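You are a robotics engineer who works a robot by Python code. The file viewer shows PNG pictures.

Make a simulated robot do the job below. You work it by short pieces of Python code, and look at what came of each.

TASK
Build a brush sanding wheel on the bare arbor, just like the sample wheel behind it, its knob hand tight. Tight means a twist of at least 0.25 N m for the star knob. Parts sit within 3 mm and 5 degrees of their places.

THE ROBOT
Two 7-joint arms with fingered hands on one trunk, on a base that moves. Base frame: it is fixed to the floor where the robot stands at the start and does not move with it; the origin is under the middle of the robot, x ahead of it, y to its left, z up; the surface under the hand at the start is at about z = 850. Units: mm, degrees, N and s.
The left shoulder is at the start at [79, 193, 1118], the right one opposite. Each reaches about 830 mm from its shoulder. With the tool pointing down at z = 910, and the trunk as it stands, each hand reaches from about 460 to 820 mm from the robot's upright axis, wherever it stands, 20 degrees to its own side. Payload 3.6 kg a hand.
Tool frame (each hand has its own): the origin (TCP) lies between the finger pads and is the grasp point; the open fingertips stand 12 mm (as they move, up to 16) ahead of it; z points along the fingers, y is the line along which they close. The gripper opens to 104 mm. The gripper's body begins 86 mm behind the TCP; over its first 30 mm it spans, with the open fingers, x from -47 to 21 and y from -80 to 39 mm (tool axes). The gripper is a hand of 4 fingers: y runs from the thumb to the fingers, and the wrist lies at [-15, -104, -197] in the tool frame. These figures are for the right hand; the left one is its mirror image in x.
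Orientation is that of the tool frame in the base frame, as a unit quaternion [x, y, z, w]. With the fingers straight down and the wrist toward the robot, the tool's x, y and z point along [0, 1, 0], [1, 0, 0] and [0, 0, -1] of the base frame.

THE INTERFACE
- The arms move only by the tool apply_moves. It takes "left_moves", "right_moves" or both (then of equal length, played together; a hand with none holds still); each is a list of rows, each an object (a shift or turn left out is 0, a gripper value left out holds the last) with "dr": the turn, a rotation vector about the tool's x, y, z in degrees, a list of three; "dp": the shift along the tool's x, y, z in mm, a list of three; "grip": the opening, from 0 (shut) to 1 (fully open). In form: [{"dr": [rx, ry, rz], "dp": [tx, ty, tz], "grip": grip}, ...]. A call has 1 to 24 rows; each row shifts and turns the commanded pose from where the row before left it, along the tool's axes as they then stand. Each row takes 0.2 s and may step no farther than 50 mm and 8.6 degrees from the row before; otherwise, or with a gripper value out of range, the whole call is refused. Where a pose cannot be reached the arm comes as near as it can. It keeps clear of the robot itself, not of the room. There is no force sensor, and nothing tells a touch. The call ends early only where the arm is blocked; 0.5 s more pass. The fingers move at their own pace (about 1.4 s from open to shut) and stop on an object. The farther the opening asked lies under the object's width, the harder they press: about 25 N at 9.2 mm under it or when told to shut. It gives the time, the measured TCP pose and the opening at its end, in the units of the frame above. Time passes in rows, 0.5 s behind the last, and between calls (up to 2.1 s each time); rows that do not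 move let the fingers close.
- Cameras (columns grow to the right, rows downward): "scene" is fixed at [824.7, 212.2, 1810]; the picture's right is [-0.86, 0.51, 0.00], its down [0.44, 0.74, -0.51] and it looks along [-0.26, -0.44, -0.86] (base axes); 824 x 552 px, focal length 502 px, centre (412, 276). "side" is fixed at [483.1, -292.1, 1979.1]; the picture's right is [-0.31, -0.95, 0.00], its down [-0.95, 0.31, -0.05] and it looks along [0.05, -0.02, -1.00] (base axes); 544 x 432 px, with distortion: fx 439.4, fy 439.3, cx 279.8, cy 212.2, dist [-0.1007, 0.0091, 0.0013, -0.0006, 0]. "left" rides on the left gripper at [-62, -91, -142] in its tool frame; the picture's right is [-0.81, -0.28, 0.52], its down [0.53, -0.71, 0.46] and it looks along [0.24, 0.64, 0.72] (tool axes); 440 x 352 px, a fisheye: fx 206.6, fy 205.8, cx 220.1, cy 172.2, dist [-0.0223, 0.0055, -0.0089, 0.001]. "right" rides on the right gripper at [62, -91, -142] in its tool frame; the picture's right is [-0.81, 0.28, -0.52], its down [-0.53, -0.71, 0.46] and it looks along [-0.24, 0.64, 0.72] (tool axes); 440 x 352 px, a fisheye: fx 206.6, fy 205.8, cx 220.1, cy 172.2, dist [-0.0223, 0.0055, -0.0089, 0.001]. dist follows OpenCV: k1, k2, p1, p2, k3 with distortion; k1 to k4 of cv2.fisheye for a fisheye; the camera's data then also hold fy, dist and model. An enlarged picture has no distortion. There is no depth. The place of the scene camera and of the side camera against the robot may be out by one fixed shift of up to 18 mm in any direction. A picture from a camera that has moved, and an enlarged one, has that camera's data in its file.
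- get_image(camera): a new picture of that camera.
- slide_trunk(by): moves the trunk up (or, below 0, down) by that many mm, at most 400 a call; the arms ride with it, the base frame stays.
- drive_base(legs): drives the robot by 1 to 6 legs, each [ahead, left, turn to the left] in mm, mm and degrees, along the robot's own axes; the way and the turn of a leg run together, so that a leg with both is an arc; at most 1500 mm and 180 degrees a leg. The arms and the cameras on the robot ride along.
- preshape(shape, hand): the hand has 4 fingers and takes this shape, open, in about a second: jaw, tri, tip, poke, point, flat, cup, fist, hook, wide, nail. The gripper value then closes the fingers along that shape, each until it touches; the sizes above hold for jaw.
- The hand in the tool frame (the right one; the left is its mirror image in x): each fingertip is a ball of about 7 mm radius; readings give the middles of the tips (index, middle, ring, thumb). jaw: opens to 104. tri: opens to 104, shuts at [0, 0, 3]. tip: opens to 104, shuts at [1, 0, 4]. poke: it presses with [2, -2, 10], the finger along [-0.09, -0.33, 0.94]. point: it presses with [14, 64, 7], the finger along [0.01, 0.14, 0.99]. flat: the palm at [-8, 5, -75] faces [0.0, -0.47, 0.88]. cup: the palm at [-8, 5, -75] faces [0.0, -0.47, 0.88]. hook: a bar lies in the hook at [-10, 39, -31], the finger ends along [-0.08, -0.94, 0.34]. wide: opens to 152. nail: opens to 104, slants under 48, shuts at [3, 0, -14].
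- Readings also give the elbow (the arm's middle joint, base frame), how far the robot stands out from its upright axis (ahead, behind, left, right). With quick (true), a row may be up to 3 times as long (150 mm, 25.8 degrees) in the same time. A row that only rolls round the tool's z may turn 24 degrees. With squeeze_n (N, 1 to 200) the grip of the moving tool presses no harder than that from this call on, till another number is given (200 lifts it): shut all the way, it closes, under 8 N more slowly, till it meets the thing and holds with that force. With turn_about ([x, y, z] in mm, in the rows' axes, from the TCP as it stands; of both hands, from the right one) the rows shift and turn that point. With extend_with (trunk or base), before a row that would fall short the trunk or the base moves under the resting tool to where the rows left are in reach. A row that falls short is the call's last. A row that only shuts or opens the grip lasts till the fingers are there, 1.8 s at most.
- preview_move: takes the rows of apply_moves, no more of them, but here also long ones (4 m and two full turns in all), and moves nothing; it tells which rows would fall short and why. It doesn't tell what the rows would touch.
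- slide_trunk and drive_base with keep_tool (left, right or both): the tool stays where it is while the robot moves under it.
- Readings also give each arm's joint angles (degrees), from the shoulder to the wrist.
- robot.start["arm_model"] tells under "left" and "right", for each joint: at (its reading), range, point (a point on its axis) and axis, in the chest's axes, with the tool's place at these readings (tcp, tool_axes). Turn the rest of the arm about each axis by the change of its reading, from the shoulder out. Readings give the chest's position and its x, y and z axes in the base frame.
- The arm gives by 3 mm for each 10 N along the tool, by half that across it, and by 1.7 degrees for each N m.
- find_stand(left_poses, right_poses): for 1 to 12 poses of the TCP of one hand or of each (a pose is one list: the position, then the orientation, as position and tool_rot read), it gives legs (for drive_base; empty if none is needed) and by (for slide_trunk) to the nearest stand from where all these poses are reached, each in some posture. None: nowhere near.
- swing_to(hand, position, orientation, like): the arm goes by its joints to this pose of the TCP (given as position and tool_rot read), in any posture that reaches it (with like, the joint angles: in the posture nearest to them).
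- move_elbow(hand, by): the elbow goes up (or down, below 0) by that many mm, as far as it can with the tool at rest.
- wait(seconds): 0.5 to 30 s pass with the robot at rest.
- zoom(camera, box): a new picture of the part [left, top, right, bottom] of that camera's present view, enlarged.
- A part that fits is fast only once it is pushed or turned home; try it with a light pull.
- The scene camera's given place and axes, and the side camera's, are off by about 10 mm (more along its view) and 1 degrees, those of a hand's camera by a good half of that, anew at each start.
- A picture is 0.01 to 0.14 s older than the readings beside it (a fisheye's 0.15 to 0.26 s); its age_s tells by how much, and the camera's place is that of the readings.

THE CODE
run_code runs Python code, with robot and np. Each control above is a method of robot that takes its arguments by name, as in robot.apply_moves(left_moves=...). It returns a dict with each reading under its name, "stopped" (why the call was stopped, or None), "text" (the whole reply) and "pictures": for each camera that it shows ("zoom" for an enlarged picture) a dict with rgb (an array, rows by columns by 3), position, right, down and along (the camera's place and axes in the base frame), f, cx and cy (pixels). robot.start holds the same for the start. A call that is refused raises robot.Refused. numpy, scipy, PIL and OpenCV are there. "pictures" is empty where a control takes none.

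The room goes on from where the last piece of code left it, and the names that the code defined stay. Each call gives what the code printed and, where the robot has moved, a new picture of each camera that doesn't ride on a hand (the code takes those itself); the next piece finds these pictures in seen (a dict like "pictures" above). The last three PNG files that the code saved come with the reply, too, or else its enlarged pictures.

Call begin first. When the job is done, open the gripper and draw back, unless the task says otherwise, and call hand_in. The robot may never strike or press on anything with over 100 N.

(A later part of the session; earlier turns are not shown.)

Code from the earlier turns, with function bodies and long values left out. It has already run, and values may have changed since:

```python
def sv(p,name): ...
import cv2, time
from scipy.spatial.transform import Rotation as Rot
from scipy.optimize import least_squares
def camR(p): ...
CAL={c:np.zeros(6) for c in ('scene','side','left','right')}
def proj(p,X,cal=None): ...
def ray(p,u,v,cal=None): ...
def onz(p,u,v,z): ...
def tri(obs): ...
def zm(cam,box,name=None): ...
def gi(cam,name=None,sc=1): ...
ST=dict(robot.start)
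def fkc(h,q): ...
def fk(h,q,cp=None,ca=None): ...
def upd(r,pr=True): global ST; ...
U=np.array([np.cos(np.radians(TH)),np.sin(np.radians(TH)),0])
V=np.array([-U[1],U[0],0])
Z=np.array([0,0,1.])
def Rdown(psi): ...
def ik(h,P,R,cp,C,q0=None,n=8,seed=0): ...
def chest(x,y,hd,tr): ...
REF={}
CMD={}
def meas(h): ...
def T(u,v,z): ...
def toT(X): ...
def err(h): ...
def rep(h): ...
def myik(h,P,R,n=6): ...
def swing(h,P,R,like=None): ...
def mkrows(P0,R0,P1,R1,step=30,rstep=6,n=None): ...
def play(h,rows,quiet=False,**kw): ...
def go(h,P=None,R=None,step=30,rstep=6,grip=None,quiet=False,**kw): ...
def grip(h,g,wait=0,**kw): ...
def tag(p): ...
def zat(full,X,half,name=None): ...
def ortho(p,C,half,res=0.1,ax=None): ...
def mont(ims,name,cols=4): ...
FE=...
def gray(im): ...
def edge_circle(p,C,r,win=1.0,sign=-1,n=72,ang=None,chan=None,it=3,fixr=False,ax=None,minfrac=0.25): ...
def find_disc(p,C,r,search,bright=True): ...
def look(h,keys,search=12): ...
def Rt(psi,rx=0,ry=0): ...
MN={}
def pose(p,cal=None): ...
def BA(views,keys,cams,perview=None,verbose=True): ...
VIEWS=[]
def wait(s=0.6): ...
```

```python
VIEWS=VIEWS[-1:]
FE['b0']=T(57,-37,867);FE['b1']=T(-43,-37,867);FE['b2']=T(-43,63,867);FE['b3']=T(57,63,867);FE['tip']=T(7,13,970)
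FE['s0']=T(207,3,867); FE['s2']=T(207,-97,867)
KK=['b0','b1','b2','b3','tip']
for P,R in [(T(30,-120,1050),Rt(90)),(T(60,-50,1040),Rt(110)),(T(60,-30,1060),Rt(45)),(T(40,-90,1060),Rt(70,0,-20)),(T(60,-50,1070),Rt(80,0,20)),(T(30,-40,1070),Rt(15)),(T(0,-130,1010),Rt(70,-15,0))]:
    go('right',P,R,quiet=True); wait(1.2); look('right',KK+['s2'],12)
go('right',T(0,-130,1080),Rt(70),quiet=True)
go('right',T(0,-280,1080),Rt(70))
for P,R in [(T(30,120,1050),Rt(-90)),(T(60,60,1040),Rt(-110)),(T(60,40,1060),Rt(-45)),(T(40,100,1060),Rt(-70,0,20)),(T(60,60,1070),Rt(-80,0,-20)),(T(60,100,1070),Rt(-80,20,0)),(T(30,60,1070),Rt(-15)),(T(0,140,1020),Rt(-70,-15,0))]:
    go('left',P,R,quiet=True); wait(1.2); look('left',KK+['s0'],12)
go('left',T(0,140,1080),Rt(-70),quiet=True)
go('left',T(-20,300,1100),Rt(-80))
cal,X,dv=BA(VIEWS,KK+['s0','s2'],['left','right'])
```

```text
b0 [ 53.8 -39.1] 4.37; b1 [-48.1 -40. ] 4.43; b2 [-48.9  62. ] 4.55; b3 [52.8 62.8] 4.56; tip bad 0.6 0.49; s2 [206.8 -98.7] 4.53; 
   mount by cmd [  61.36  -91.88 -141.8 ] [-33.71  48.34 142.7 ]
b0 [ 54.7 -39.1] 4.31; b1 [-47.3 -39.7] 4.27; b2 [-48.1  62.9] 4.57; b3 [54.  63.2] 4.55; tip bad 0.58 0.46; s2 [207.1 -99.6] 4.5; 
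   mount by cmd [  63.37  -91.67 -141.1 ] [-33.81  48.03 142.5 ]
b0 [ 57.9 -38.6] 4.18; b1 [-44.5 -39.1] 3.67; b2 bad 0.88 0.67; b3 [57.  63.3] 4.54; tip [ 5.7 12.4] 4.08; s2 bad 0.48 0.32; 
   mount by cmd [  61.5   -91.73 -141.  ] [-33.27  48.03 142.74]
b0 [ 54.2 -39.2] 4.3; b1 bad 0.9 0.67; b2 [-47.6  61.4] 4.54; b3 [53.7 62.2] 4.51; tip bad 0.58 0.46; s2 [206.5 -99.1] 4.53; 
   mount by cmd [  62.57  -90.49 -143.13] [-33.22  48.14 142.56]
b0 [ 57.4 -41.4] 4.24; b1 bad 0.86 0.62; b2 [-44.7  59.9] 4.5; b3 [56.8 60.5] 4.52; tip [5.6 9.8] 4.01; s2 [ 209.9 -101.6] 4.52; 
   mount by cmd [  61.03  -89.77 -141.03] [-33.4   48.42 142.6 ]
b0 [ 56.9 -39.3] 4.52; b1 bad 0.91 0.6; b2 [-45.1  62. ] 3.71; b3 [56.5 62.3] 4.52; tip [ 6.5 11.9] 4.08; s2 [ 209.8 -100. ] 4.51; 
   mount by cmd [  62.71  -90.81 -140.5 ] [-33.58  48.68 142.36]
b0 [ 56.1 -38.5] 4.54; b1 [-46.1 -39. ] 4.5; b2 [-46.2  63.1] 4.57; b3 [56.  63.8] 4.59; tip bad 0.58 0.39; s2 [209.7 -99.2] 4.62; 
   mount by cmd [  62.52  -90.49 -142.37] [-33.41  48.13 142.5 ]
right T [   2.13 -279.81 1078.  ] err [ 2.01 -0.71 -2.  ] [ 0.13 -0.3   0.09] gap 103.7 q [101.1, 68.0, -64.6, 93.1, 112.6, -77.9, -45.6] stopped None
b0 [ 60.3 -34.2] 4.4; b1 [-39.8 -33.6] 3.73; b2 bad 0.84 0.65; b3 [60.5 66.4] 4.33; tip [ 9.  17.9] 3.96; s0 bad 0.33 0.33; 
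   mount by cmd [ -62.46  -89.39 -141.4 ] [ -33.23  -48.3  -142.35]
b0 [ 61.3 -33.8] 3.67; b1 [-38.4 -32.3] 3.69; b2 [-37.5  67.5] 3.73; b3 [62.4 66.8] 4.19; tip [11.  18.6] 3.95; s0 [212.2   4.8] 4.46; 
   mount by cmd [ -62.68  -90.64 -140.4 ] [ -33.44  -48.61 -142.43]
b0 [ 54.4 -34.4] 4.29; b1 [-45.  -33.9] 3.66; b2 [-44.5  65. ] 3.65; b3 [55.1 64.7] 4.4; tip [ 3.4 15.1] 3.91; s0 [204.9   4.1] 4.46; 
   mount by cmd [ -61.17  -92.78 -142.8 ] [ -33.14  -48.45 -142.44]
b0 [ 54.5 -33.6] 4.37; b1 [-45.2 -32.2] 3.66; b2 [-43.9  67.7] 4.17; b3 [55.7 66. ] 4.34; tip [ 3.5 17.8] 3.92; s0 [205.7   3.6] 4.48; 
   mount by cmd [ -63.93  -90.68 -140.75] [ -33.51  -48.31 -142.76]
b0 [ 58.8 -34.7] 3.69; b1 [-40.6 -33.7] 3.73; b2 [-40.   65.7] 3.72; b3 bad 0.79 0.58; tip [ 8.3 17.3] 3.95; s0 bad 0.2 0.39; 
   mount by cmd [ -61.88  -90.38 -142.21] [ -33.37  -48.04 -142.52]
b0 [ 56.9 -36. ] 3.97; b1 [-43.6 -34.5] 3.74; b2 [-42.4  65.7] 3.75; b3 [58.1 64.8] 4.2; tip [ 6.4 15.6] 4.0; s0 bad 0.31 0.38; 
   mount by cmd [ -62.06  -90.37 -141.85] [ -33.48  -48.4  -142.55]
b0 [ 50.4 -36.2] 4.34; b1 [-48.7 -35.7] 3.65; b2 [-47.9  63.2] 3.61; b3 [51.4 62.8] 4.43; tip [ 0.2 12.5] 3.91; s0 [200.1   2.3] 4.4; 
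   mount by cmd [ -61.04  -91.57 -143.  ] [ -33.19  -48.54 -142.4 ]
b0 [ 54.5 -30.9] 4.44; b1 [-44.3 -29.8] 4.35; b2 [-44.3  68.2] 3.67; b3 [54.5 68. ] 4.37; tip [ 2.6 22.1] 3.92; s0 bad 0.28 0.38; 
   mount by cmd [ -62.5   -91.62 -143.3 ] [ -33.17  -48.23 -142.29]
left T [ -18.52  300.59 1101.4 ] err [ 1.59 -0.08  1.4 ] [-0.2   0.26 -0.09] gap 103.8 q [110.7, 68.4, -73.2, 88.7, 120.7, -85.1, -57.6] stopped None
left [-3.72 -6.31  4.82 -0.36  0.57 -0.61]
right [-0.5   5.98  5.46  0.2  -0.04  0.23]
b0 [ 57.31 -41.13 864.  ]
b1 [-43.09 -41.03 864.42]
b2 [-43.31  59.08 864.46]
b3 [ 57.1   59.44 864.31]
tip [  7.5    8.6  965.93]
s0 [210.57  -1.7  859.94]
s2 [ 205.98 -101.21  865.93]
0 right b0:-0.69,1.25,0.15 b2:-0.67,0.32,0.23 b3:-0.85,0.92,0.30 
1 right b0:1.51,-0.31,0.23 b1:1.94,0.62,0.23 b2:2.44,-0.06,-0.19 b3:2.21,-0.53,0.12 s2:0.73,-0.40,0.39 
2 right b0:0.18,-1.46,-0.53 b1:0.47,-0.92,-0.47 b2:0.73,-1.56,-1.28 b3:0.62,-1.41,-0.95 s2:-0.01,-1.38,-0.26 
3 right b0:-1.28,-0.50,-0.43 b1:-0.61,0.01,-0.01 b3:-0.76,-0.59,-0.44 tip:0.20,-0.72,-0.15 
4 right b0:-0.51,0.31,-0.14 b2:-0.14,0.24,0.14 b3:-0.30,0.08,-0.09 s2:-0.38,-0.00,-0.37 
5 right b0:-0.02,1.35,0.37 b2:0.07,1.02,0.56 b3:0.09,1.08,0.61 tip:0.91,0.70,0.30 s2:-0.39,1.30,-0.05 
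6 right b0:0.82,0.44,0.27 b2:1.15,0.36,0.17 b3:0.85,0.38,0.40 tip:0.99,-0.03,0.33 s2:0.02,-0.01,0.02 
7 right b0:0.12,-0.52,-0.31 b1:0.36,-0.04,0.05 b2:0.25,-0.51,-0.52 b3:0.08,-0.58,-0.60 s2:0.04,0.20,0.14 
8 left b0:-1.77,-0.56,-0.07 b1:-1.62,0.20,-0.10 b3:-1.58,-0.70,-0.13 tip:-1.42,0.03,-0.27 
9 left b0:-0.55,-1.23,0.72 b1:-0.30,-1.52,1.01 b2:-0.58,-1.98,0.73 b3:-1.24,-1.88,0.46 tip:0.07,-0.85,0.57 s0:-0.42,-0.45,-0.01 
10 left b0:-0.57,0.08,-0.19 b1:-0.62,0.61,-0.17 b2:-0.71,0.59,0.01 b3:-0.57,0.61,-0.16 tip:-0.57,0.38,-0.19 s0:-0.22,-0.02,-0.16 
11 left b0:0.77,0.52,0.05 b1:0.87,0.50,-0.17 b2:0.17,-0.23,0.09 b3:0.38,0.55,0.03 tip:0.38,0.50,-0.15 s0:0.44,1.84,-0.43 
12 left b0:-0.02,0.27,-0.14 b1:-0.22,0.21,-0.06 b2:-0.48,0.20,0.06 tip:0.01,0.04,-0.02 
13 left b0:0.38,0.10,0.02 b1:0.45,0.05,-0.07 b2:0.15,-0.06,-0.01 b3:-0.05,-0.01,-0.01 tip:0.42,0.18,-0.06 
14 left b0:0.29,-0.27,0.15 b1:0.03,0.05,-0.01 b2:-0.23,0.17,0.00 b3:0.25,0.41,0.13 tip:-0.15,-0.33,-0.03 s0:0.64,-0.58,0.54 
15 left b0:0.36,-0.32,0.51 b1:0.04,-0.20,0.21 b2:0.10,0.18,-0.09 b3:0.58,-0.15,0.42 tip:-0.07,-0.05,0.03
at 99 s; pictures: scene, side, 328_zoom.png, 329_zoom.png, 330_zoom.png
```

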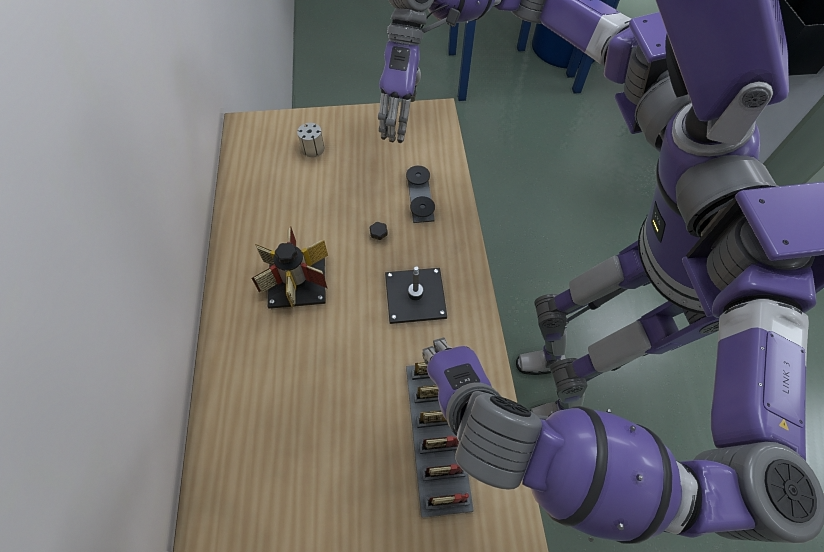

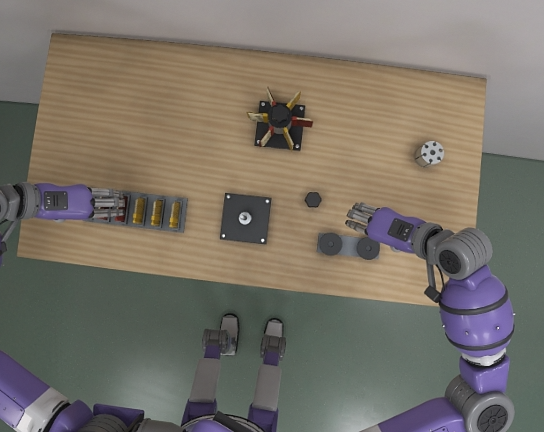

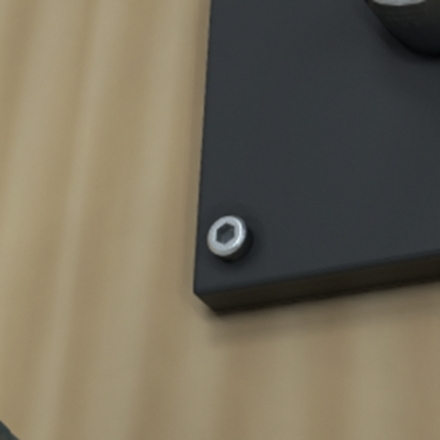

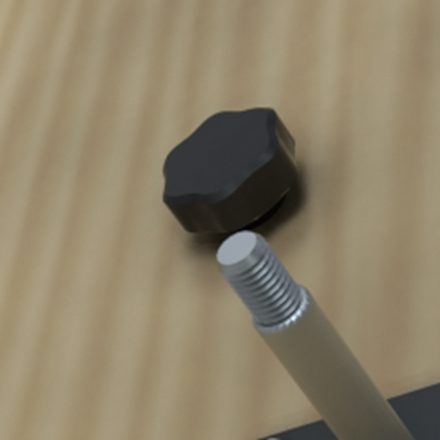

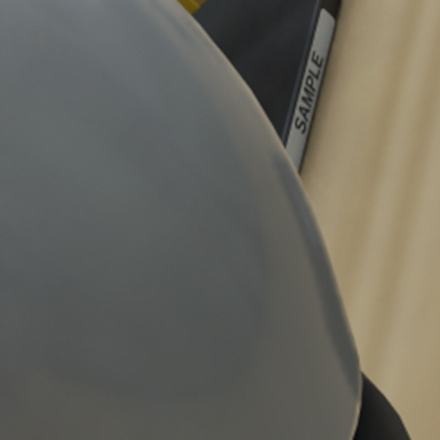

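```python
import copy
for v in VIEWS:
    f=v['f']; P,R=f['cmd']; Pm,Rm=f['meas']; h=v['cam']
    Rc=camR(f)@MN[h][1].T; Pc=f['position']-Rc@(MN[h][0]+[0,0,.7])
    e1=Pm-P; e2=Pc-P
    print(h,'meas',np.array([e1@U,e1@V,e1[2]]),np.degrees(Rot.from_matrix(Rm@R.T).as_rotvec()),' cam',np.array([e2@U,e2@V,e2[2]]),np.degrees(Rot.from_matrix(Rc@R.T).as_rotvec()))
V2=[]
for v in VIEWS:
    f=dict(v['f']); f['cmd']=f['meas']; V2.append(dict(v,f=f))
cal2,X2,_=BA(V2,KK+['s0','s2'],['left','right'])
cal3,X3,dv3=BA(VIEWS,KK+['s0','s2'],['left','right'],perview=[.6,.6,.6,.12,.12,.12])
```

```text
right meas [0.05 1.87 0.2 ] [ 0.16 -0.21  0.15]  cam [-0.28  1.95  0.23] [ 0.17 -0.19  0.23]
right meas [ 2.09  0.88 -0.4 ] [ 0.06 -0.25 -0.21]  cam [ 1.45 -0.88  0.86] [ 0.05 -0.18 -0.29]
right meas [ 0.85 -1.06 -0.4 ] [-0.12 -0.22 -0.2 ]  cam [ 0.06 -1.02  0.08] [-0.1  -0.35 -0.12]
right meas [ 0.36 -1.17 -1.1 ] [ 0.04  0.25 -0.14]  cam [-0.54 -1.33 -0.65] [-0.01  0.19 -0.12]
right meas [-0.72 -1.01  0.8 ] [-0.06  0.22 -0.07]  cam [-1.08  0.7   1.26] [-0.05  0.11  0.  ]
right meas [ 1.6   0.93 -0.8 ] [ 0.2   0.08 -0.03]  cam [ 1.19  1.25 -0.45] [ 0.08 -0.03 -0.12]
right meas [-0.44 -0.27  0.  ] [-0.03 -0.32  0.01]  cam [ 0.95  0.75 -0.1 ] [-0.17 -0.33  0.03]
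right meas [ 0.85 -0.39 -0.2 ] [-0.14 -0.13 -0.12]  cam [-0.29  0.17  1.11] [-0.13 -0.02  0.  ]
left meas [-1.12 -1.56 -0.1 ] [ 0.14  0.09 -0.21]  cam [-0.87 -1.67 -0.04] [ 0.05  0.12 -0.05]
left meas [-0.44 -1.87  0.  ] [-0.13  0.3   0.09]  cam [-1.02 -0.56 -0.61] [-0.11  0.27  0.13]
left meas [ 0.82 -0.08  0.9 ] [-0.27  0.18  0.01]  cam [-0.98  1.25  1.35] [-0.17  0.22  0.  ]
left meas [0.89 0.06 0.1 ] [-0.08 -0.05  0.3 ]  cam [-1.21 -0.4  -1.13] [-0.17  0.15  0.38]
left meas [0.94 0.63 0.4 ] [ 0.12  0.07 -0.1 ]  cam [ 0.37 -0.02  0.5 ] [0.2  0.01 0.06]
left meas [ 1.14  0.72 -1.  ] [-0.14  0.    0.03]  cam [ 0.23 -0.8   0.36] [-0.11  0.03  0.25]
left meas [2.15 1.36 1.2 ] [-0.21 -0.1  -0.09]  cam [-0.06  0.4   1.7 ] [-0.28  0.03 -0.01]
left meas [-0.52 -0.45  0.8 ] [-0.06 -0.04 -0.23]  cam [-1.34  0.63  1.55] [ 0.06  0.08 -0.17]
left [-3.24 -2.67  1.88  0.03  0.52 -0.55]
right [-0.59  0.85  8.35 -0.58 -0.23  0.34]
b0 [ 57.36 -40.17 863.87]
b1 [-43.26 -39.83 864.29]
b2 [-42.73  60.9  863.  ]
b3 [ 57.8   60.4  862.92]
tip [  7.64  10.54 966.32]
s0 [209.46  -0.69 863.08]
s2 [ 206.51 -100.96  864.28]
0 right b0:-0.05,-0.60,-0.13 b2:-0.54,-0.45,-0.16 b3:0.00,-0.37,-0.18 
1 right b0:0.01,-0.47,-0.24 b1:-0.50,-0.23,-0.10 b2:-0.28,-0.17,-0.13 b3:0.17,-0.33,-0.23 s2:-0.24,-0.87,-0.46 
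2 right b0:0.31,0.11,0.06 b1:-0.09,0.19,0.09 b2:0.11,0.08,0.03 b3:0.31,0.05,0.06 s2:-0.17,0.34,-0.04 
3 right b0:-0.01,0.15,0.00 b1:0.04,-0.05,-0.00 b3:0.10,0.33,0.14 tip:-0.17,-0.07,-0.06 
4 right b0:0.79,1.15,0.73 b2:0.40,0.65,0.47 b3:0.39,0.91,0.77 s2:0.65,1.65,0.81 
5 right b0:0.57,0.31,0.11 b2:0.66,0.61,0.18 b3:1.03,0.40,0.27 tip:0.60,0.25,0.07 s2:0.48,-0.43,0.19 
6 right b0:0.11,-0.27,0.07 b2:-0.19,-0.19,-0.05 b3:-0.20,-0.15,-0.10 tip:-0.49,-0.02,-0.16 s2:-0.04,-0.36,0.07 
7 right b0:-0.26,0.06,-0.12 b1:-0.65,-0.00,-0.14 b2:-1.01,-0.01,-0.23 b3:-0.67,0.18,-0.21 s2:-0.32,0.45,-0.17 
8 left b0:0.41,0.30,-0.11 b1:0.72,0.54,-0.44 b3:0.22,0.22,-0.04 tip:0.40,0.60,-0.45 
9 left b0:-0.37,0.45,-0.31 b1:-0.03,0.41,-0.25 b2:0.37,0.45,-0.23 b3:-0.73,-0.14,-0.02 tip:-0.36,0.46,-0.28 s0:0.10,-0.13,0.12 
10 left b0:-0.02,0.95,-0.29 b1:0.42,1.24,-0.37 b2:0.70,1.24,0.00 b3:0.08,0.78,0.02 tip:0.52,0.63,-0.02 s0:0.16,0.71,-0.01 
11 left b0:-0.12,-0.07,-0.01 b1:0.29,0.10,-0.02 b2:0.19,-0.36,0.12 b3:-0.29,-0.36,-0.04 tip:0.08,0.04,0.01 s0:0.03,-0.02,0.04 
12 left b0:-0.38,-0.86,0.42 b1:-0.19,-0.96,0.53 b2:0.03,-0.90,0.20 tip:-0.31,-1.15,0.62 
13 left b0:-0.52,-0.20,0.00 b1:-0.07,-0.24,0.11 b2:0.11,-0.29,0.04 b3:-0.69,-0.81,0.02 tip:-0.25,-0.46,0.18 
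14 left b0:-0.51,-0.46,-0.10 b1:-0.27,-0.53,0.08 b2:-0.37,-0.41,-0.07 b3:-0.68,-0.52,-0.30 tip:0.09,-0.64,0.06 s0:-0.43,-0.34,-0.32 
15 left b0:1.70,0.63,0.32 b1:1.81,0.08,0.27 b2:1.71,0.85,-0.20 b3:1.33,0.66,0.33 tip:1.60,0.59,0.20 
left [-4.52 -6.27  4.21 -0.27  0.58 -0.56]
right [ 1.01  3.67  6.61 -0.18 -0.18  0.43]
b0 [ 57.54 -40.92 865.01]
b1 [-42.85 -40.82 865.5 ]
b2 [-42.66  59.45 865.68]
b3 [ 57.68  59.47 864.95]
tip [  7.68   9.2  967.84]
s0 [208.19  -1.08 864.27]
s2 [ 207.44 -101.31  864.66]
0 right b0:-0.01,0.08,0.02 b2:-0.12,-0.12,-0.04 b3:0.10,0.05,0.04 [-0.19  0.44  0.2   0.1  -0.01  0.24]
1 right b0:-0.02,-0.00,-0.01 b1:0.02,-0.01,-0.00 b2:-0.01,0.01,0.01 b3:0.09,-0.01,0.02 s2:-0.04,0.00,-0.03 [ 0.58 -0.16 -0.13  0.02 -0.08 -0.26]
2 right b0:-0.09,-0.05,-0.02 b1:-0.02,-0.00,0.01 b2:-0.01,-0.04,-0.03 b3:0.11,0.04,0.04 s2:0.02,0.01,0.01 [-0.18 -0.75  0.02 -0.19  0.   -0.06]
3 right b0:-0.26,-0.00,-0.08 b1:0.10,-0.06,-0.00 b3:0.02,0.02,0.01 tip:0.11,0.01,0.03 [ 0.01 -0.31 -0.49  0.02  0.18 -0.05]
4 right b0:0.00,0.05,0.02 b2:-0.01,0.03,0.02 b3:-0.03,-0.06,-0.05 s2:0.02,-0.02,0.02 [-0.22  0.12  0.06 -0.02  0.05  0.01]
5 right b0:-0.07,0.13,0.03 b2:-0.11,-0.01,0.02 b3:0.07,-0.02,-0.01 tip:0.08,-0.02,-0.02 s2:0.04,-0.04,0.01 [ 0.36  0.2   0.52  0.15 -0.04 -0.05]
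6 right b0:0.13,-0.06,0.06 b2:0.07,-0.05,-0.00 b3:0.01,0.04,0.01 tip:-0.15,0.06,-0.05 s2:-0.05,0.03,-0.05 [ 0.26  0.16 -0.54 -0.02 -0.12  0.05]
7 right b0:0.04,-0.05,-0.01 b1:0.01,0.02,0.02 b2:-0.03,0.05,0.05 b3:-0.03,-0.06,-0.09 s2:0.02,0.03,0.03 [ 0.1  -0.11  0.09 -0.07  0.01  0.02]
8 left b0:-0.01,-0.06,0.04 b1:0.02,0.13,-0.10 b3:-0.07,-0.07,0.01 tip:0.03,-0.01,0.01 [-0.49 -0.08 -0.4   0.05  0.03 -0.2 ]
9 left b0:0.11,0.15,-0.09 b1:-0.04,-0.06,0.05 b2:0.07,-0.04,-0.00 b3:-0.24,-0.13,0.02 tip:0.06,0.04,-0.03 s0:-0.01,-0.04,0.01 [-0.42 -0.88 -0.95 -0.07  0.19  0.11]
10 left b0:-0.02,-0.19,0.05 b1:0.03,-0.01,0.00 b2:0.04,0.08,0.00 b3:-0.05,0.07,-0.01 tip:-0.01,0.07,-0.01 s0:-0.01,-0.00,-0.00 [-0.03  0.64  0.18  0.02  0.04 -0.09]
11 left b0:-0.01,-0.05,0.02 b1:-0.03,0.19,-0.11 b2:-0.02,-0.31,0.08 b3:0.02,0.04,-0.00 tip:0.05,0.02,0.01 s0:0.01,0.05,-0.01 [ 0.32 -0.38 -0.32  0.03 -0.04  0.25]
12 left b0:0.10,0.11,-0.05 b1:-0.05,-0.02,0.02 b2:0.01,0.04,-0.01 tip:-0.08,-0.13,0.07 [-0.31  0.11  0.59  0.12 -0.    0.04]
13 left b0:0.06,0.03,-0.00 b1:0.01,-0.06,0.02 b2:0.05,0.07,-0.02 b3:-0.12,-0.08,-0.01 tip:0.01,0.06,-0.03 [ 0.3   0.25 -0.42  0.01 -0.03  0.06]
14 left b0:0.03,-0.12,0.03 b1:0.02,-0.02,0.01 b2:-0.02,0.07,0.01 b3:0.00,0.12,0.01 tip:-0.06,-0.04,-0.02 s0:0.01,-0.01,0.00 [-0.31  0.06  0.86 -0.02 -0.06 -0.03]
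15 left b0:0.00,0.02,-0.01 b1:-0.09,-0.10,0.08 b2:0.10,0.14,-0.07 b3:0.05,0.03,0.01 tip:-0.06,-0.06,0.04 [ 0.23  0.54  0.77 -0.05 -0.1  -0.08]
at 99 s; pictures: none, as the robot has not moved
```

```python
def est(f):
    h=f['cam']; P,R=f['cmd0']; Pm,Rm=f['meas']
    Rc=camR(f)@MN[h][1].T; Rr=Rot.from_matrix([Rc,Rm]).mean().as_matrix(); Pc=f['position']-Rr@(MN[h][0]+[0,0,.7])
    Pe=0.5*(Pm+Pc)
    if np.linalg.norm(Pe-P)<2.5: Pe=0.8*Pe+0.2*P
    return Pe,Rr
def tag(p):
    h=p['cam']
    if h in('left','right'):
        p['cmd0']=(CMD[h][0].copy(),CMD[h][1].copy()); p['meas']=meas(h); p['cmd']=est(p)
    return p
for v in VIEWS:
    for f in [v['f']]+list(v['zs'].values()):
        f['cmd0']=f['cmd']; f['cmd']=est(f)
# fixed cameras: bolts, tip
def dirof(p,X): o,R=pose(p); d=R.T@(X-o); return d/np.linalg.norm(d)
FV=[]
for cam,pa,ps in(('scene',REF['sc_arb'],REF['sc_sam']),('side',REF['sd_arb'],REF['sd_sam'])):
    obs={}
    for k in KK+['s0','s2']:
        p=ps if k[0]=='s' else pa; r0=4.3 if k!='tip' else 3.9
        C,sc=find_disc(p,X3[k]-7*U-10*V,r0,7); e=edge_circle(p,C,r0,1.0)
        if e is not None and e[3]>0.6 and sc>0.55: obs[k]=dirof(p,e[0]); print(cam,k,toT(e[0]),round(e[1],2),round(sc,2))
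    FV.append({'cam':cam,'f':pa,'obs':obs})
cal,X,dv=BA(VIEWS+FV,KK+['s0','s2'],['left','right','scene','side'],perview=[.35,.35,.35,.05,.05,.05])
```

```text
scene b0 [ 52.61 -52.29 865.01] 3.75 0.81
scene b1 [-48.85 -50.89 865.5 ] 3.81 0.83
scene b2 [-47.63  51.73 865.68] 4.26 0.83
scene b3 [ 53.68  50.34 864.95] 4.27 0.83
scene tip [  1.57   0.07 967.84] 4.04 0.91
scene s0 [205.65 -12.74 864.27] 4.44 0.85
side b0 [ 47.41 -50.25 865.01] 3.71 0.89
side b1 [-52.5  -50.06 865.5 ] 3.73 0.88
side b2 [-52.33  49.68 865.68] 3.69 0.88
side b3 [ 47.54  49.6  864.95] 3.65 0.89
side tip [ -2.47   0.3  967.84] 3.96 0.7
side s0 [197.77  -9.91 864.27] 3.99 0.76
side s2 [ 197.59 -110.54  864.66] 3.94 0.9
left [-2.81 -4.39  5.4  -0.23  0.51 -0.37]
right [-1.08  3.    8.21 -0.34 -0.1   0.39]
scene [-8.69 -0.64 11.5  -0.6   0.24 -0.44]
side [ -3.61 -11.55   0.77  -0.05  -0.26   0.18]
b0 [ 57.39 -40.41 863.62]
b1 [-42.83 -40.09 863.89]
b2 [-42.42  60.07 863.83]
b3 [ 57.76  59.85 863.4 ]
tip [  7.54   9.98 966.23]
s0 [207.72  -0.63 863.38]
s2 [ 207.12 -101.11  863.63]
0 right b0:-0.05,0.04,-0.00 b2:-0.11,-0.05,-0.01 b3:0.12,-0.01,0.01 [-0.24 -0.02  0.01 -0.    0.03  0.01]
1 right b0:-0.04,0.04,0.01 b1:0.03,0.08,0.04 b2:0.01,0.00,0.00 b3:0.04,-0.05,-0.03 s2:-0.04,-0.06,-0.04 [ 0.04  0.08 -0.12  0.01  0.02 -0.05]
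2 right b0:-0.02,-0.01,-0.00 b1:-0.06,0.08,0.04 b2:-0.04,-0.05,-0.02 b3:0.07,-0.08,-0.05 s2:0.05,0.03,0.03 [-0.05 -0.13  0.01 -0.03  0.01  0.  ]
3 right b0:-0.20,0.04,-0.06 b1:0.17,-0.11,-0.00 b3:0.05,0.10,0.05 tip:0.00,-0.02,-0.00 [ 0.21  0.05 -0.08  0.02 -0.03  0.01]
4 right b0:-0.04,0.11,0.02 b2:0.07,-0.05,-0.02 b3:-0.02,-0.04,-0.04 s2:0.03,0.04,0.03 [ 0.37  0.22 -0.04  0.   -0.04  0.03]
5 right b0:-0.10,0.12,0.03 b2:-0.09,0.00,0.02 b3:0.07,0.02,0.02 tip:0.04,-0.01,-0.01 s2:0.13,-0.15,0.05 [ 0.27 -0.11  0.75  0.   -0.05 -0.03]
6 right b0:0.08,-0.07,0.04 b2:0.03,-0.03,-0.00 b3:-0.01,0.06,0.01 tip:-0.10,0.02,-0.03 s2:-0.05,-0.00,-0.04 [-0.31  0.04 -0.19  0.    0.03 -0.01]
7 right b0:0.04,-0.06,-0.02 b1:0.08,-0.04,-0.01 b2:-0.04,0.04,0.04 b3:-0.07,0.00,-0.04 s2:-0.01,0.03,-0.00 [-0.06 -0.12 -0.16 -0.01  0.02  0.02]
8 left b0:0.00,-0.13,0.10 b1:-0.03,0.13,-0.10 b3:-0.02,-0.03,0.01 tip:0.03,0.05,-0.04 [ 0.02  0.15 -0.18  0.01 -0.01 -0.03]
9 left b0:0.08,0.15,-0.09 b1:-0.02,-0.01,0.01 b2:0.11,-0.00,-0.02 b3:-0.23,-0.17,0.03 tip:-0.01,-0.06,0.04 s0:-0.00,0.02,-0.01 [-0.18 -0.23 -0.21  0.01  0.01  0.02]
10 left b0:-0.10,-0.21,0.03 b1:0.04,0.09,-0.03 b2:0.15,0.12,0.00 b3:-0.00,-0.01,-0.00 tip:-0.04,-0.00,-0.01 s0:-0.04,0.05,-0.04 [ 0.1   0.24 -0.24  0.04 -0.01 -0.03]
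11 left b0:-0.09,-0.11,0.02 b1:-0.12,0.21,-0.14 b2:0.00,-0.17,0.05 b3:0.06,0.02,0.02 tip:0.13,0.02,0.05 s0:0.03,0.05,0.00 [ 0.07 -0.03  0.09  0.01 -0.   -0.01]
12 left b0:0.10,0.09,-0.04 b1:-0.02,-0.08,0.05 b2:-0.00,0.04,-0.01 tip:-0.11,-0.07,0.05 [-0.26 -0.07  0.28 -0.01  0.02  0.01]
13 left b0:-0.01,0.05,-0.02 b1:0.03,-0.01,0.00 b2:0.09,0.08,-0.02 b3:-0.15,-0.13,-0.00 tip:-0.01,-0.01,0.00 [-0.2  -0.02 -0.22  0.01  0.02 -0.01]
14 left b0:-0.01,-0.19,0.03 b1:0.01,-0.06,0.01 b2:-0.01,0.04,0.00 b3:0.01,0.05,0.01 tip:-0.03,-0.06,-0.01 s0:-0.01,0.16,-0.02 [-0.38 -0.13  0.16 -0.01  0.03  0.04]
15 left b0:0.04,-0.02,0.04 b1:-0.05,-0.16,0.15 b2:0.07,0.20,-0.11 b3:-0.00,0.05,-0.03 tip:0.03,-0.00,0.02 [ 0.9   0.11  0.42 -0.05 -0.04  0.05]
16 scene b0:0.14,0.15,-0.09 b1:-0.05,0.07,-0.04 b2:-0.21,-0.19,0.12 b3:-0.07,-0.01,0.00 tip:0.10,0.10,-0.06 s0:0.06,-0.14,0.09 [0. 0. 0. 0. 0. 0.]
17 side b0:0.18,0.00,0.01 b1:-0.01,-0.18,-0.01 b2:-0.05,0.00,0.00 b3:0.08,0.20,0.03 tip:-0.04,0.04,0.00 s0:-0.03,-0.15,-0.02 s2:-0.10,0.08,-0.02 [0. 0. 0. 0. 0. 0.]
at 99 s; pictures: none, as the robot has not moved
```

```python
CAL.update({k:np.array(v) for k,v in cal.items()}); FE.update(X)
for v,d in zip(VIEWS,dv):
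    for f in [v['f']]+list(v['zs'].values()): f['dv']=d
ARB=np.mean([X[k] for k in ('b0','b1','b2','b3')],0)*[1,1,0]; TH=-24.7
U=np.array([np.cos(np.radians(TH)),np.sin(np.radians(TH)),0]); V=np.array([-U[1],U[0],0])
print(ARB,{k:toT(x) for k,x in X.items()})
def tt(nm,obs):
    X,e=tri(obs); print(nm,toT(X),e); return X
FE['hub']=tt('hub',[(REF['sc_hub'],405,194),(REF['sd_hub'],293,204)])
FE['w1']=tt('w1',[(REF['sc_w'],509,281),(REF['sd_w'],206.5,320)])
FE['w2']=tt('w2',[(REF['sc_w'],485,107),(REF['sd_w'],412,343.5)])
FE['knob']=tt('knob',[(REF['sc_w'],265,406),(REF['sd_w'],111.5,79.5)])
FE['sknob']=tt('sample knob',[(REF['sc_sam'],389,195),(REF['sd_sam'],272,167)])
FE['collar']=tt('collar',[(REF['sc_arb'],416,256),(REF['sd_arb'],272,218)])
for i,(a,b) in enumerate([((458,70),(341.5,306)),((479,217),(213,291)),((501,374),(86,277))]): FE['bead%d'%i]=tt('bead',[(REF['sc_y'],*a),(REF['sd_y'],*b)])
for a,b in [((259,80),(368,139)),((276,228),(240,125)),((294,383),(113,110))]: tt('flap',[(REF['sc_y'],*a),(REF['sd_y'],*b)])
go('right',T(30,-330,985),Rt(75)); wait(1.2)
f=tag(gi('right')); FW=f
ZW={k:zat(f,FE[k],s) for k,s in(('w1',40),('w2',40),('knob',35))}
mont([ZW[k]['rgb'] for k in ZW]+[cv2.resize(f['rgb'],(440,352))],'a.png',2)
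```

```text
[ 564.89 -217.63    0.  ] {'b0': array([ 50.09, -50.09, 863.62]), 'b1': array([-50.14, -50.12, 863.89]), 'b2': array([-50.07,  50.04, 863.83]), 'b3': array([ 50.11,  50.17, 863.4 ]), 'tip': array([  0.06,   0.12, 966.23]), 's0': array([200.28,  -9.79, 863.38]), 's2': array([ 200.03, -110.27,  863.63])}
hub [ 214.82 -446.83  909.72] [0.39, 0.39]
w1 [ -39.79 -221.58  872.02] [0.26, 0.26]
w2 [ -39.94 -317.68  871.59] [0.2, 0.2]
knob [  66.5  -165.3   875.11] [0.21, 0.21]
sample knob [250.43 -60.55 974.53] [1.01, 1.01]
collar [  0.29   0.01 879.09] [0.11, 0.11]
bead [-40.19 174.88 915.33] [0.31, 0.31]
bead [-40.05 220.84 916.12] [0.33, 0.33]
bead [-40.14 266.9  914.79] [0.26, 0.26]
flap [ 19.98 172.61 916.61] [0.26, 0.26]
flap [ 19.79 218.54 917.01] [0.29, 0.29]
flap [ 19.76 264.21 917.38] [0.54, 0.54]
right T [  29.28 -331.9   983.2 ] err [-1.45 -1.42 -1.8 ] [ 0.   -0.   -0.29] gap 103.7 q [94.7, 62.4, -68.9, 75.3, 114.2, -75.8, -66.7] stopped None
at 102 s; pictures: scene, side, a.png
```

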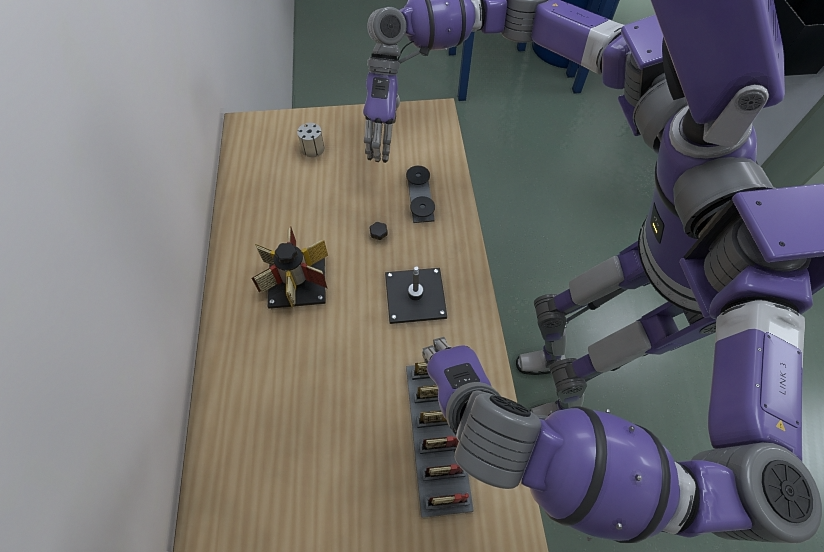

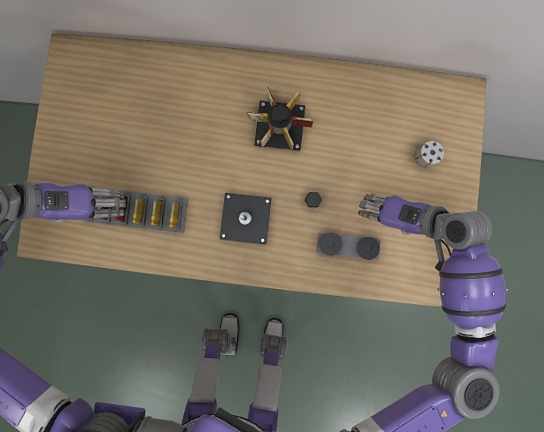

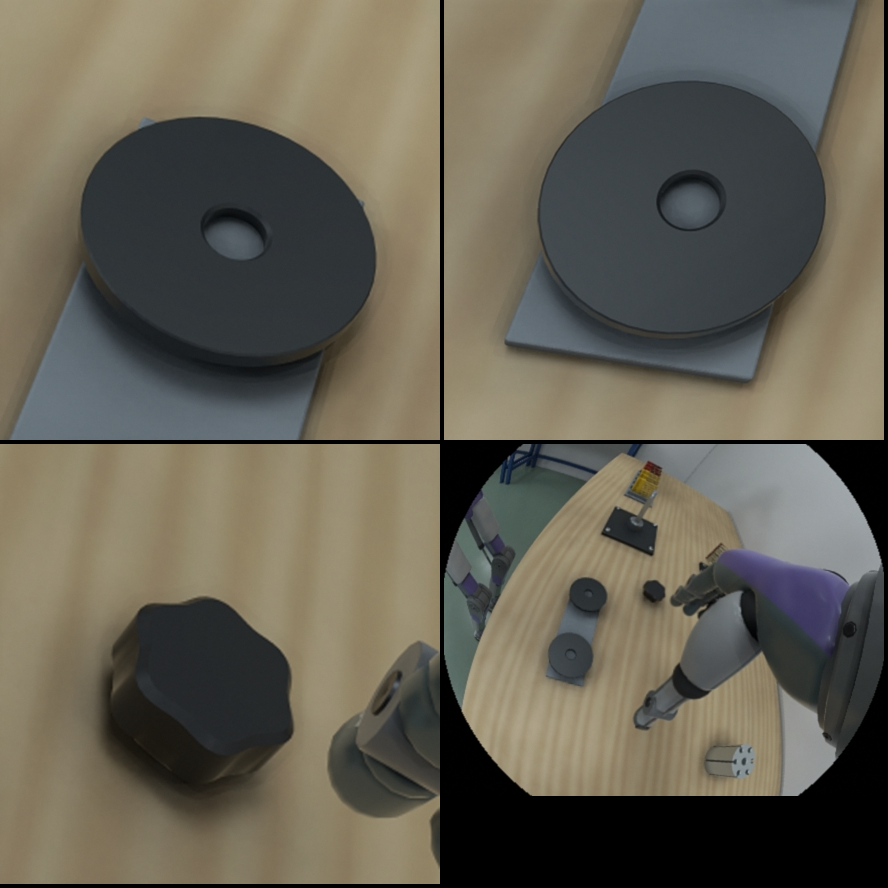

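```python
def cfit(nm,ps,C,r,win=1.5,sign=0,**kw):
    obs=[]
    for p in ps:
        e=edge_circle(p,C,r,win,sign,**kw)
        if e is None: print(nm,p['cam'],'none'); continue
        print(nm,p['cam'],toT(e[0]),'r',round(e[1],2),'res',round(e[2],2),'inl',round(e[3],2)); obs.append((p,*proj(p,e[0])[0]))
    if len(obs)>1: return tt('  -> '+nm,obs)
for k in('w1','w2'):
    cfit(k,[REF['sc_w'],REF['sd_w'],ZW[k]],FE[k],27,2.0)
    cfit(k+'hole',[REF['sc_w'],REF['sd_w'],ZW[k]],FE[k],6.5,1.0)
zh=zat(FW,FE['hub'],45)
cfit('hub',[REF['sc_hub'],REF['sd_hub'],zh],FE['hub'],27,2.5)
cfit('collar',[REF['sc_arb'],REF['sd_arb']],FE['collar'],15.5,1.5)
mont([ortho(p,FE['hub'],32,0.15) for p in (REF['sc_hub'],REF['sd_hub'],zh)]+[ortho(p,FE['w1'],32,0.15) for p in (REF['sc_w'],REF['sd_w'],ZW['w1'])]+[ortho(p,FE['knob'],32,0.15) for p in (REF['sc_w'],REF['sd_w'],ZW['knob'])],'a.png',3)
def vortho(p,C,half,res=0.1):
    o,_=pose(p); d=np.asarray(C)-o; d[2]=0; d/=np.linalg.norm(d)
    return ortho(p,C,half,res,ax=(np.cross(d,Z),Z))
def grid(im,C,half,res,zs):
    im=im.copy()
    for z in zs:
        y=int(round((im.shape[0]-1)/2-(z-C[2])/res)); cv2.line(im,(0,y),(14,y),(255,255,0),1); cv2.putText(im,str(z),(16,y+4),0,0.35,(255,255,0),1)
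    return im
za=zat(FW,T(0,0,915),70); C=T(0,0,915)
zs=zat(FW,T(250,-60,915),80)
mont([grid(vortho(p,C,(30,65),0.15),C,0,0.15,range(860,980,10)) for p in (za,REF['sc_arb'])],'b.png')
```

```text
w1 scene [ -39.69 -221.48  872.02] r 28.63 res 0.11 inl 0.85
w1 side [ -40.16 -222.01  872.02] r 28.78 res 0.11 inl 0.78
w1 right [ -39.92 -222.34  872.02] r 28.92 res 0.03 inl 0.69
  -> w1 [ -39.94 -221.99  871.45] [0.19, 0.24, 0.07]
w1hole scene [ -39.73 -221.59  872.02] r 6.93 res 0.08 inl 0.9
w1hole side [ -40.09 -221.44  872.02] r 6.16 res 0.08 inl 0.74
w1hole right [ -39.96 -222.58  872.02] r 6.25 res 0.04 inl 0.82
  -> w1hole [ -39.94 -221.85  871.3 ] [0.27, 0.36, 0.17]
w2 scene [ -39.72 -317.59  871.59] r 28.65 res 0.12 inl 0.76
w2 side [ -40.26 -318.06  871.59] r 28.8 res 0.11 inl 0.85
w2 right [ -40.01 -317.7   871.59] r 28.8 res 0.08 inl 0.88
  -> w2 [ -40.   -317.83  871.49] [0.29, 0.35, 0.16]
w2hole scene [ -39.65 -317.71  871.59] r 6.98 res 0.1 inl 0.85
w2hole side [ -40.34 -318.21  871.59] r 6.72 res 0.12 inl 0.85
w2hole right [ -40.08 -317.53  871.59] r 6.83 res 0.09 inl 0.85
  -> w2hole [ -40.03 -317.83  871.73] [0.41, 0.46, 0.24]
hub scene [ 215.24 -446.64  909.72] r 29.01 res 0.05 inl 0.78
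hub side [ 214.33 -446.84  909.72] r 29.01 res 0.02 inl 0.88
hub right [ 216.65 -447.05  909.72] r 29.22 res 0.04 inl 0.51
  -> hub [ 214.82 -446.53  910.49] [0.59, 0.66, 0.58]
collar scene [  0.16   0.34 879.09] r 15.39 res 0.2 inl 0.57
collar side [  0.62  -0.34 879.09] r 15.28 res 0.23 inl 0.57
  -> collar [  0.37  -0.21 878.14] [0.28, 0.28]
at 102 s; pictures: a.png, b.png
```

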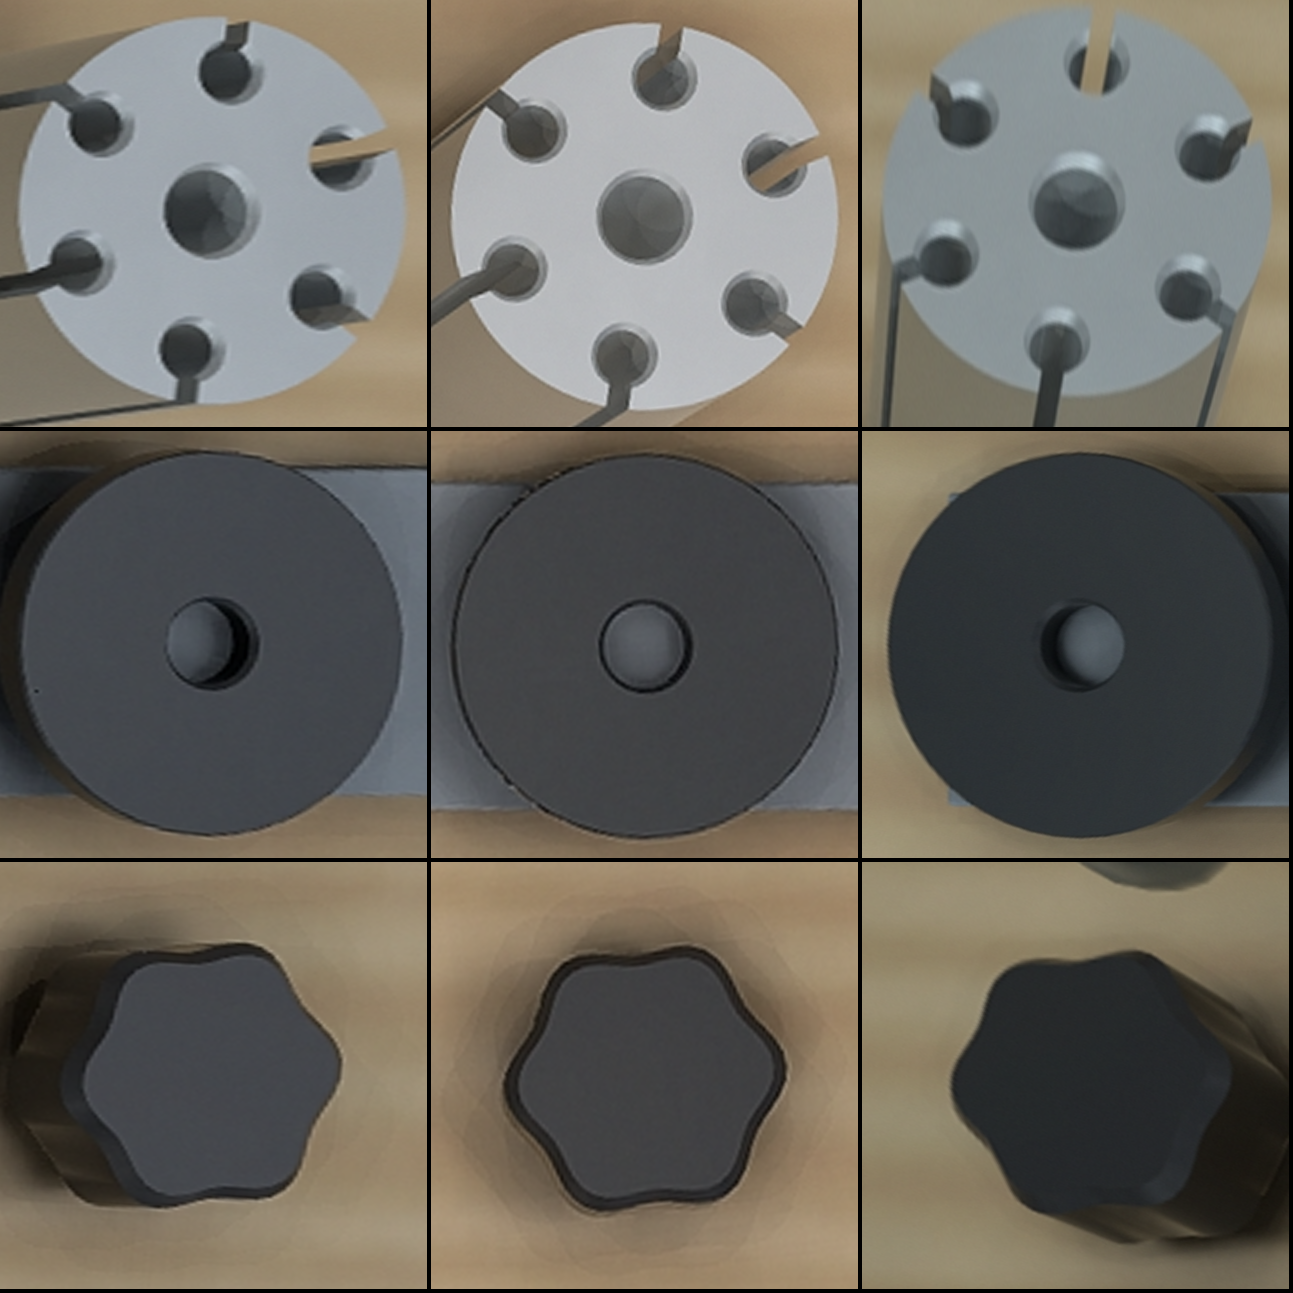

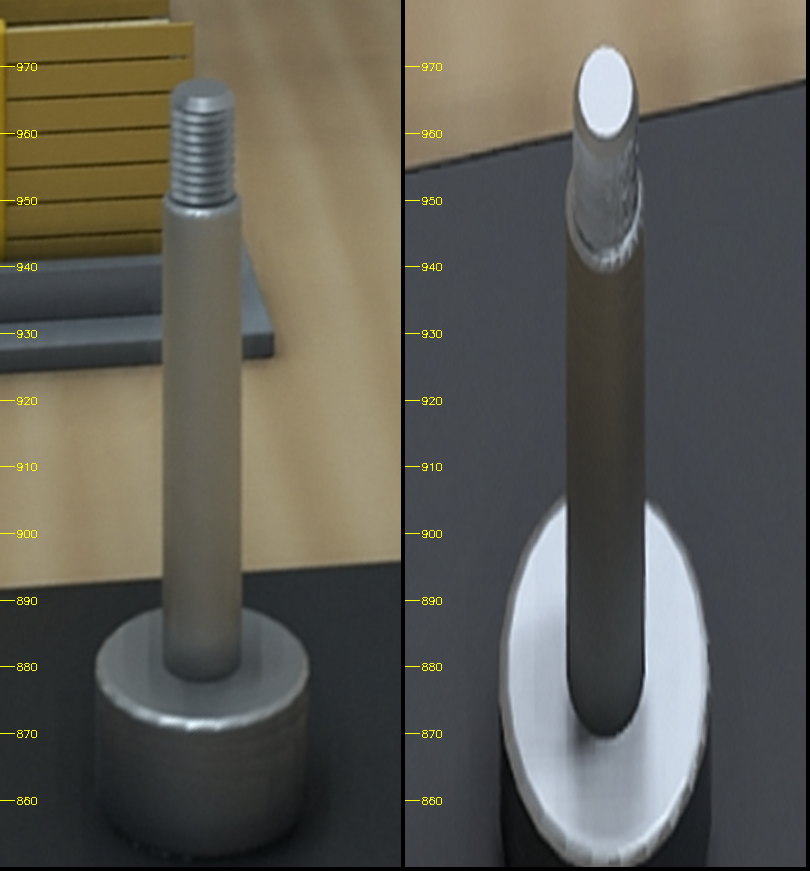

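```python
TIPS={}
for sh in('jaw','tip','tri'):
    upd(robot.preshape(shape=sh,hand='right'),False); print(sh,ST['right_finger_gap'],ST['right_fingertips'])
    for g in (0.8,0.65,0.55,0.45,0.35,0.25,0.15,0.08,0.0):
        play('right',[{'grip':g},{}],True); TIPS[sh,g]=np.array(ST['right_fingertips']); print('  ',g,ST['right_finger_gap'],ST['right_fingertips'])
    play('right',[{'grip':1.0}],True)
grip('right',0.56,3)
gi('right','a.png',2); rep('right')
```

```text
jaw 103.7 [[6.3, 57.2, 2.8], [-10.2, 58.1, 4.3], [-27.3, 59.6, -0.6], [0.3, -58.5, 2.2]]
   0.8 83.0 [[6.3, 48.2, 4.8], [-10.9, 47.1, 3.5], [-26.8, 50.8, -0.3], [0.5, -48.7, 2.3]]
   0.65 68.4 [[6.0, 40.7, 3.7], [-10.6, 41.0, 4.6], [-27.0, 42.0, -0.3], [-0.8, -42.0, 3.0]]
   0.55 56.5 [[6.5, 34.5, 3.9], [-11.4, 35.3, 3.8], [-26.5, 36.0, 0.6], [0.4, -35.7, 3.2]]
   0.45 46.1 [[6.0, 30.5, 4.1], [-10.1, 30.9, 3.3], [-27.3, 30.4, -0.3], [0.9, -30.8, 3.4]]
   0.35 34.7 [[5.7, 24.8, 3.6], [-11.2, 24.9, 4.0], [-27.2, 25.5, 0.0], [0.1, -26.2, 3.9]]
   0.25 24.6 [[6.3, 20.4, 3.8], [-11.4, 20.5, 3.8], [-27.3, 21.1, 0.6], [0.4, -20.4, 2.8]]
   0.15 14.9 [[6.5, 14.9, 4.7], [-11.0, 15.1, 3.8], [-27.8, 14.8, 0.7], [-0.3, -15.2, 2.9]]
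   0.08 7.6 [[6.1, 11.2, 4.7], [-10.9, 10.6, 4.4], [-26.6, 12.8, 0.0], [0.2, -10.4, 3.3]]
   0.0 0.0 [[6.2, 3.6, 4.2], [-11.3, 3.0, 3.6], [-26.5, 4.1, 0.6], [-1.3, -1.9, 1.6]]
tip 100.0 [[-0.2, 55.1, 4.2], [-9.3, -3.7, -45.7], [-25.5, -7.9, -51.3], [0.3, -59.9, 1.8]]
   0.8 80.6 [[0.1, 47.7, 3.6], [-8.9, -3.6, -46.7], [-24.8, -7.0, -55.8], [0.1, -48.6, 2.9]]
   0.65 66.9 [[1.3, 40.9, 4.1], [-8.9, -3.6, -46.7], [-24.5, -7.1, -55.4], [-0.5, -41.0, 2.8]]
   0.55 54.2 [[0.0, 35.1, 4.0], [-8.9, -3.6, -46.7], [-24.5, -7.1, -55.4], [-1.3, -35.8, 2.6]]
   0.45 46.4 [[-0.2, 30.2, 3.5], [-8.9, -3.6, -46.7], [-24.5, -7.1, -55.4], [-0.1, -31.0, 3.7]]
   0.35 34.1 [[-0.2, 23.9, 3.6], [-8.9, -3.6, -46.7], [-25.5, -6.5, -55.6], [-0.2, -24.7, 3.2]]
   0.25 25.1 [[1.4, 18.9, 4.3], [-8.9, -3.6, -46.7], [-25.5, -6.5, -55.6], [0.0, -19.5, 2.7]]
   0.15 13.5 [[1.2, 13.1, 3.6], [-9.7, -5.1, -48.1], [-25.5, -6.5, -55.6], [0.3, -12.5, 1.9]]
   0.08 7.7 [[1.0, 8.9, 4.3], [-9.7, -5.1, -48.1], [-25.5, -6.5, -55.6], [0.4, -10.9, 3.4]]
   0.0 0.4 [[2.1, 2.8, 3.5], [-9.5, -3.3, -51.5], [-24.8, -7.9, -59.4], [-3.7, -4.1, 1.9]]
tri 95.9 [[7.5, 57.2, 3.5], [-8.6, 54.7, 3.6], [-24.6, -7.4, -55.6], [0.1, -60.0, 1.2]]
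   0.8 84.4 [[9.0, 48.9, 3.5], [-8.5, 47.9, 3.6], [-25.2, -6.8, -56.0], [0.0, -49.1, 2.9]]
   0.65 67.7 [[9.0, 41.4, 3.9], [-8.6, 41.5, 4.1], [-25.2, -6.8, -56.0], [-0.6, -42.2, 2.7]]
   0.55 56.0 [[9.5, 36.1, 4.3], [-9.3, 35.2, 4.5], [-24.6, -7.4, -55.1], [0.3, -35.7, 2.5]]
   0.45 46.9 [[9.5, 29.8, 3.3], [-9.3, 30.0, 4.0], [-24.6, -7.4, -55.1], [0.0, -31.0, 2.7]]
   0.35 36.5 [[9.3, 25.4, 4.0], [-9.3, 25.1, 4.0], [-24.6, -7.4, -55.1], [-0.1, -26.1, 3.0]]
   0.25 27.3 [[9.1, 19.7, 3.8], [-9.8, 19.9, 4.7], [-24.6, -7.4, -55.1], [0.2, -21.4, 2.8]]
   0.15 14.7 [[8.0, 14.3, 3.3], [-8.2, 15.2, 3.6], [-24.6, -7.4, -55.1], [-0.2, -15.0, 3.0]]
   0.08 9.4 [[8.9, 11.2, 3.6], [-9.2, 11.0, 4.5], [-24.6, -7.4, -55.1], [0.1, -11.5, 3.3]]
   0.0 0.1 [[8.9, 1.2, 3.2], [-9.2, 0.4, 1.5], [-25.1, -7.4, -59.2], [1.5, -0.5, 0.7]]
right gap 57.4 tips [[8.9, 36.2, 5.1], [-8.4, 35.4, 4.2], [-25.0, -6.8, -54.4], [0.4, -36.6, 3.0]]
right T [  29.37 -331.86  983.2 ] err [-1.35 -1.42 -1.8 ] [ 0.   -0.   -0.29] gap 57.4 q [94.7, 62.4, -68.9, 75.3, 114.2, -75.9, -66.7] stopped None
at 151 s; pictures: scene, side, a.png
```

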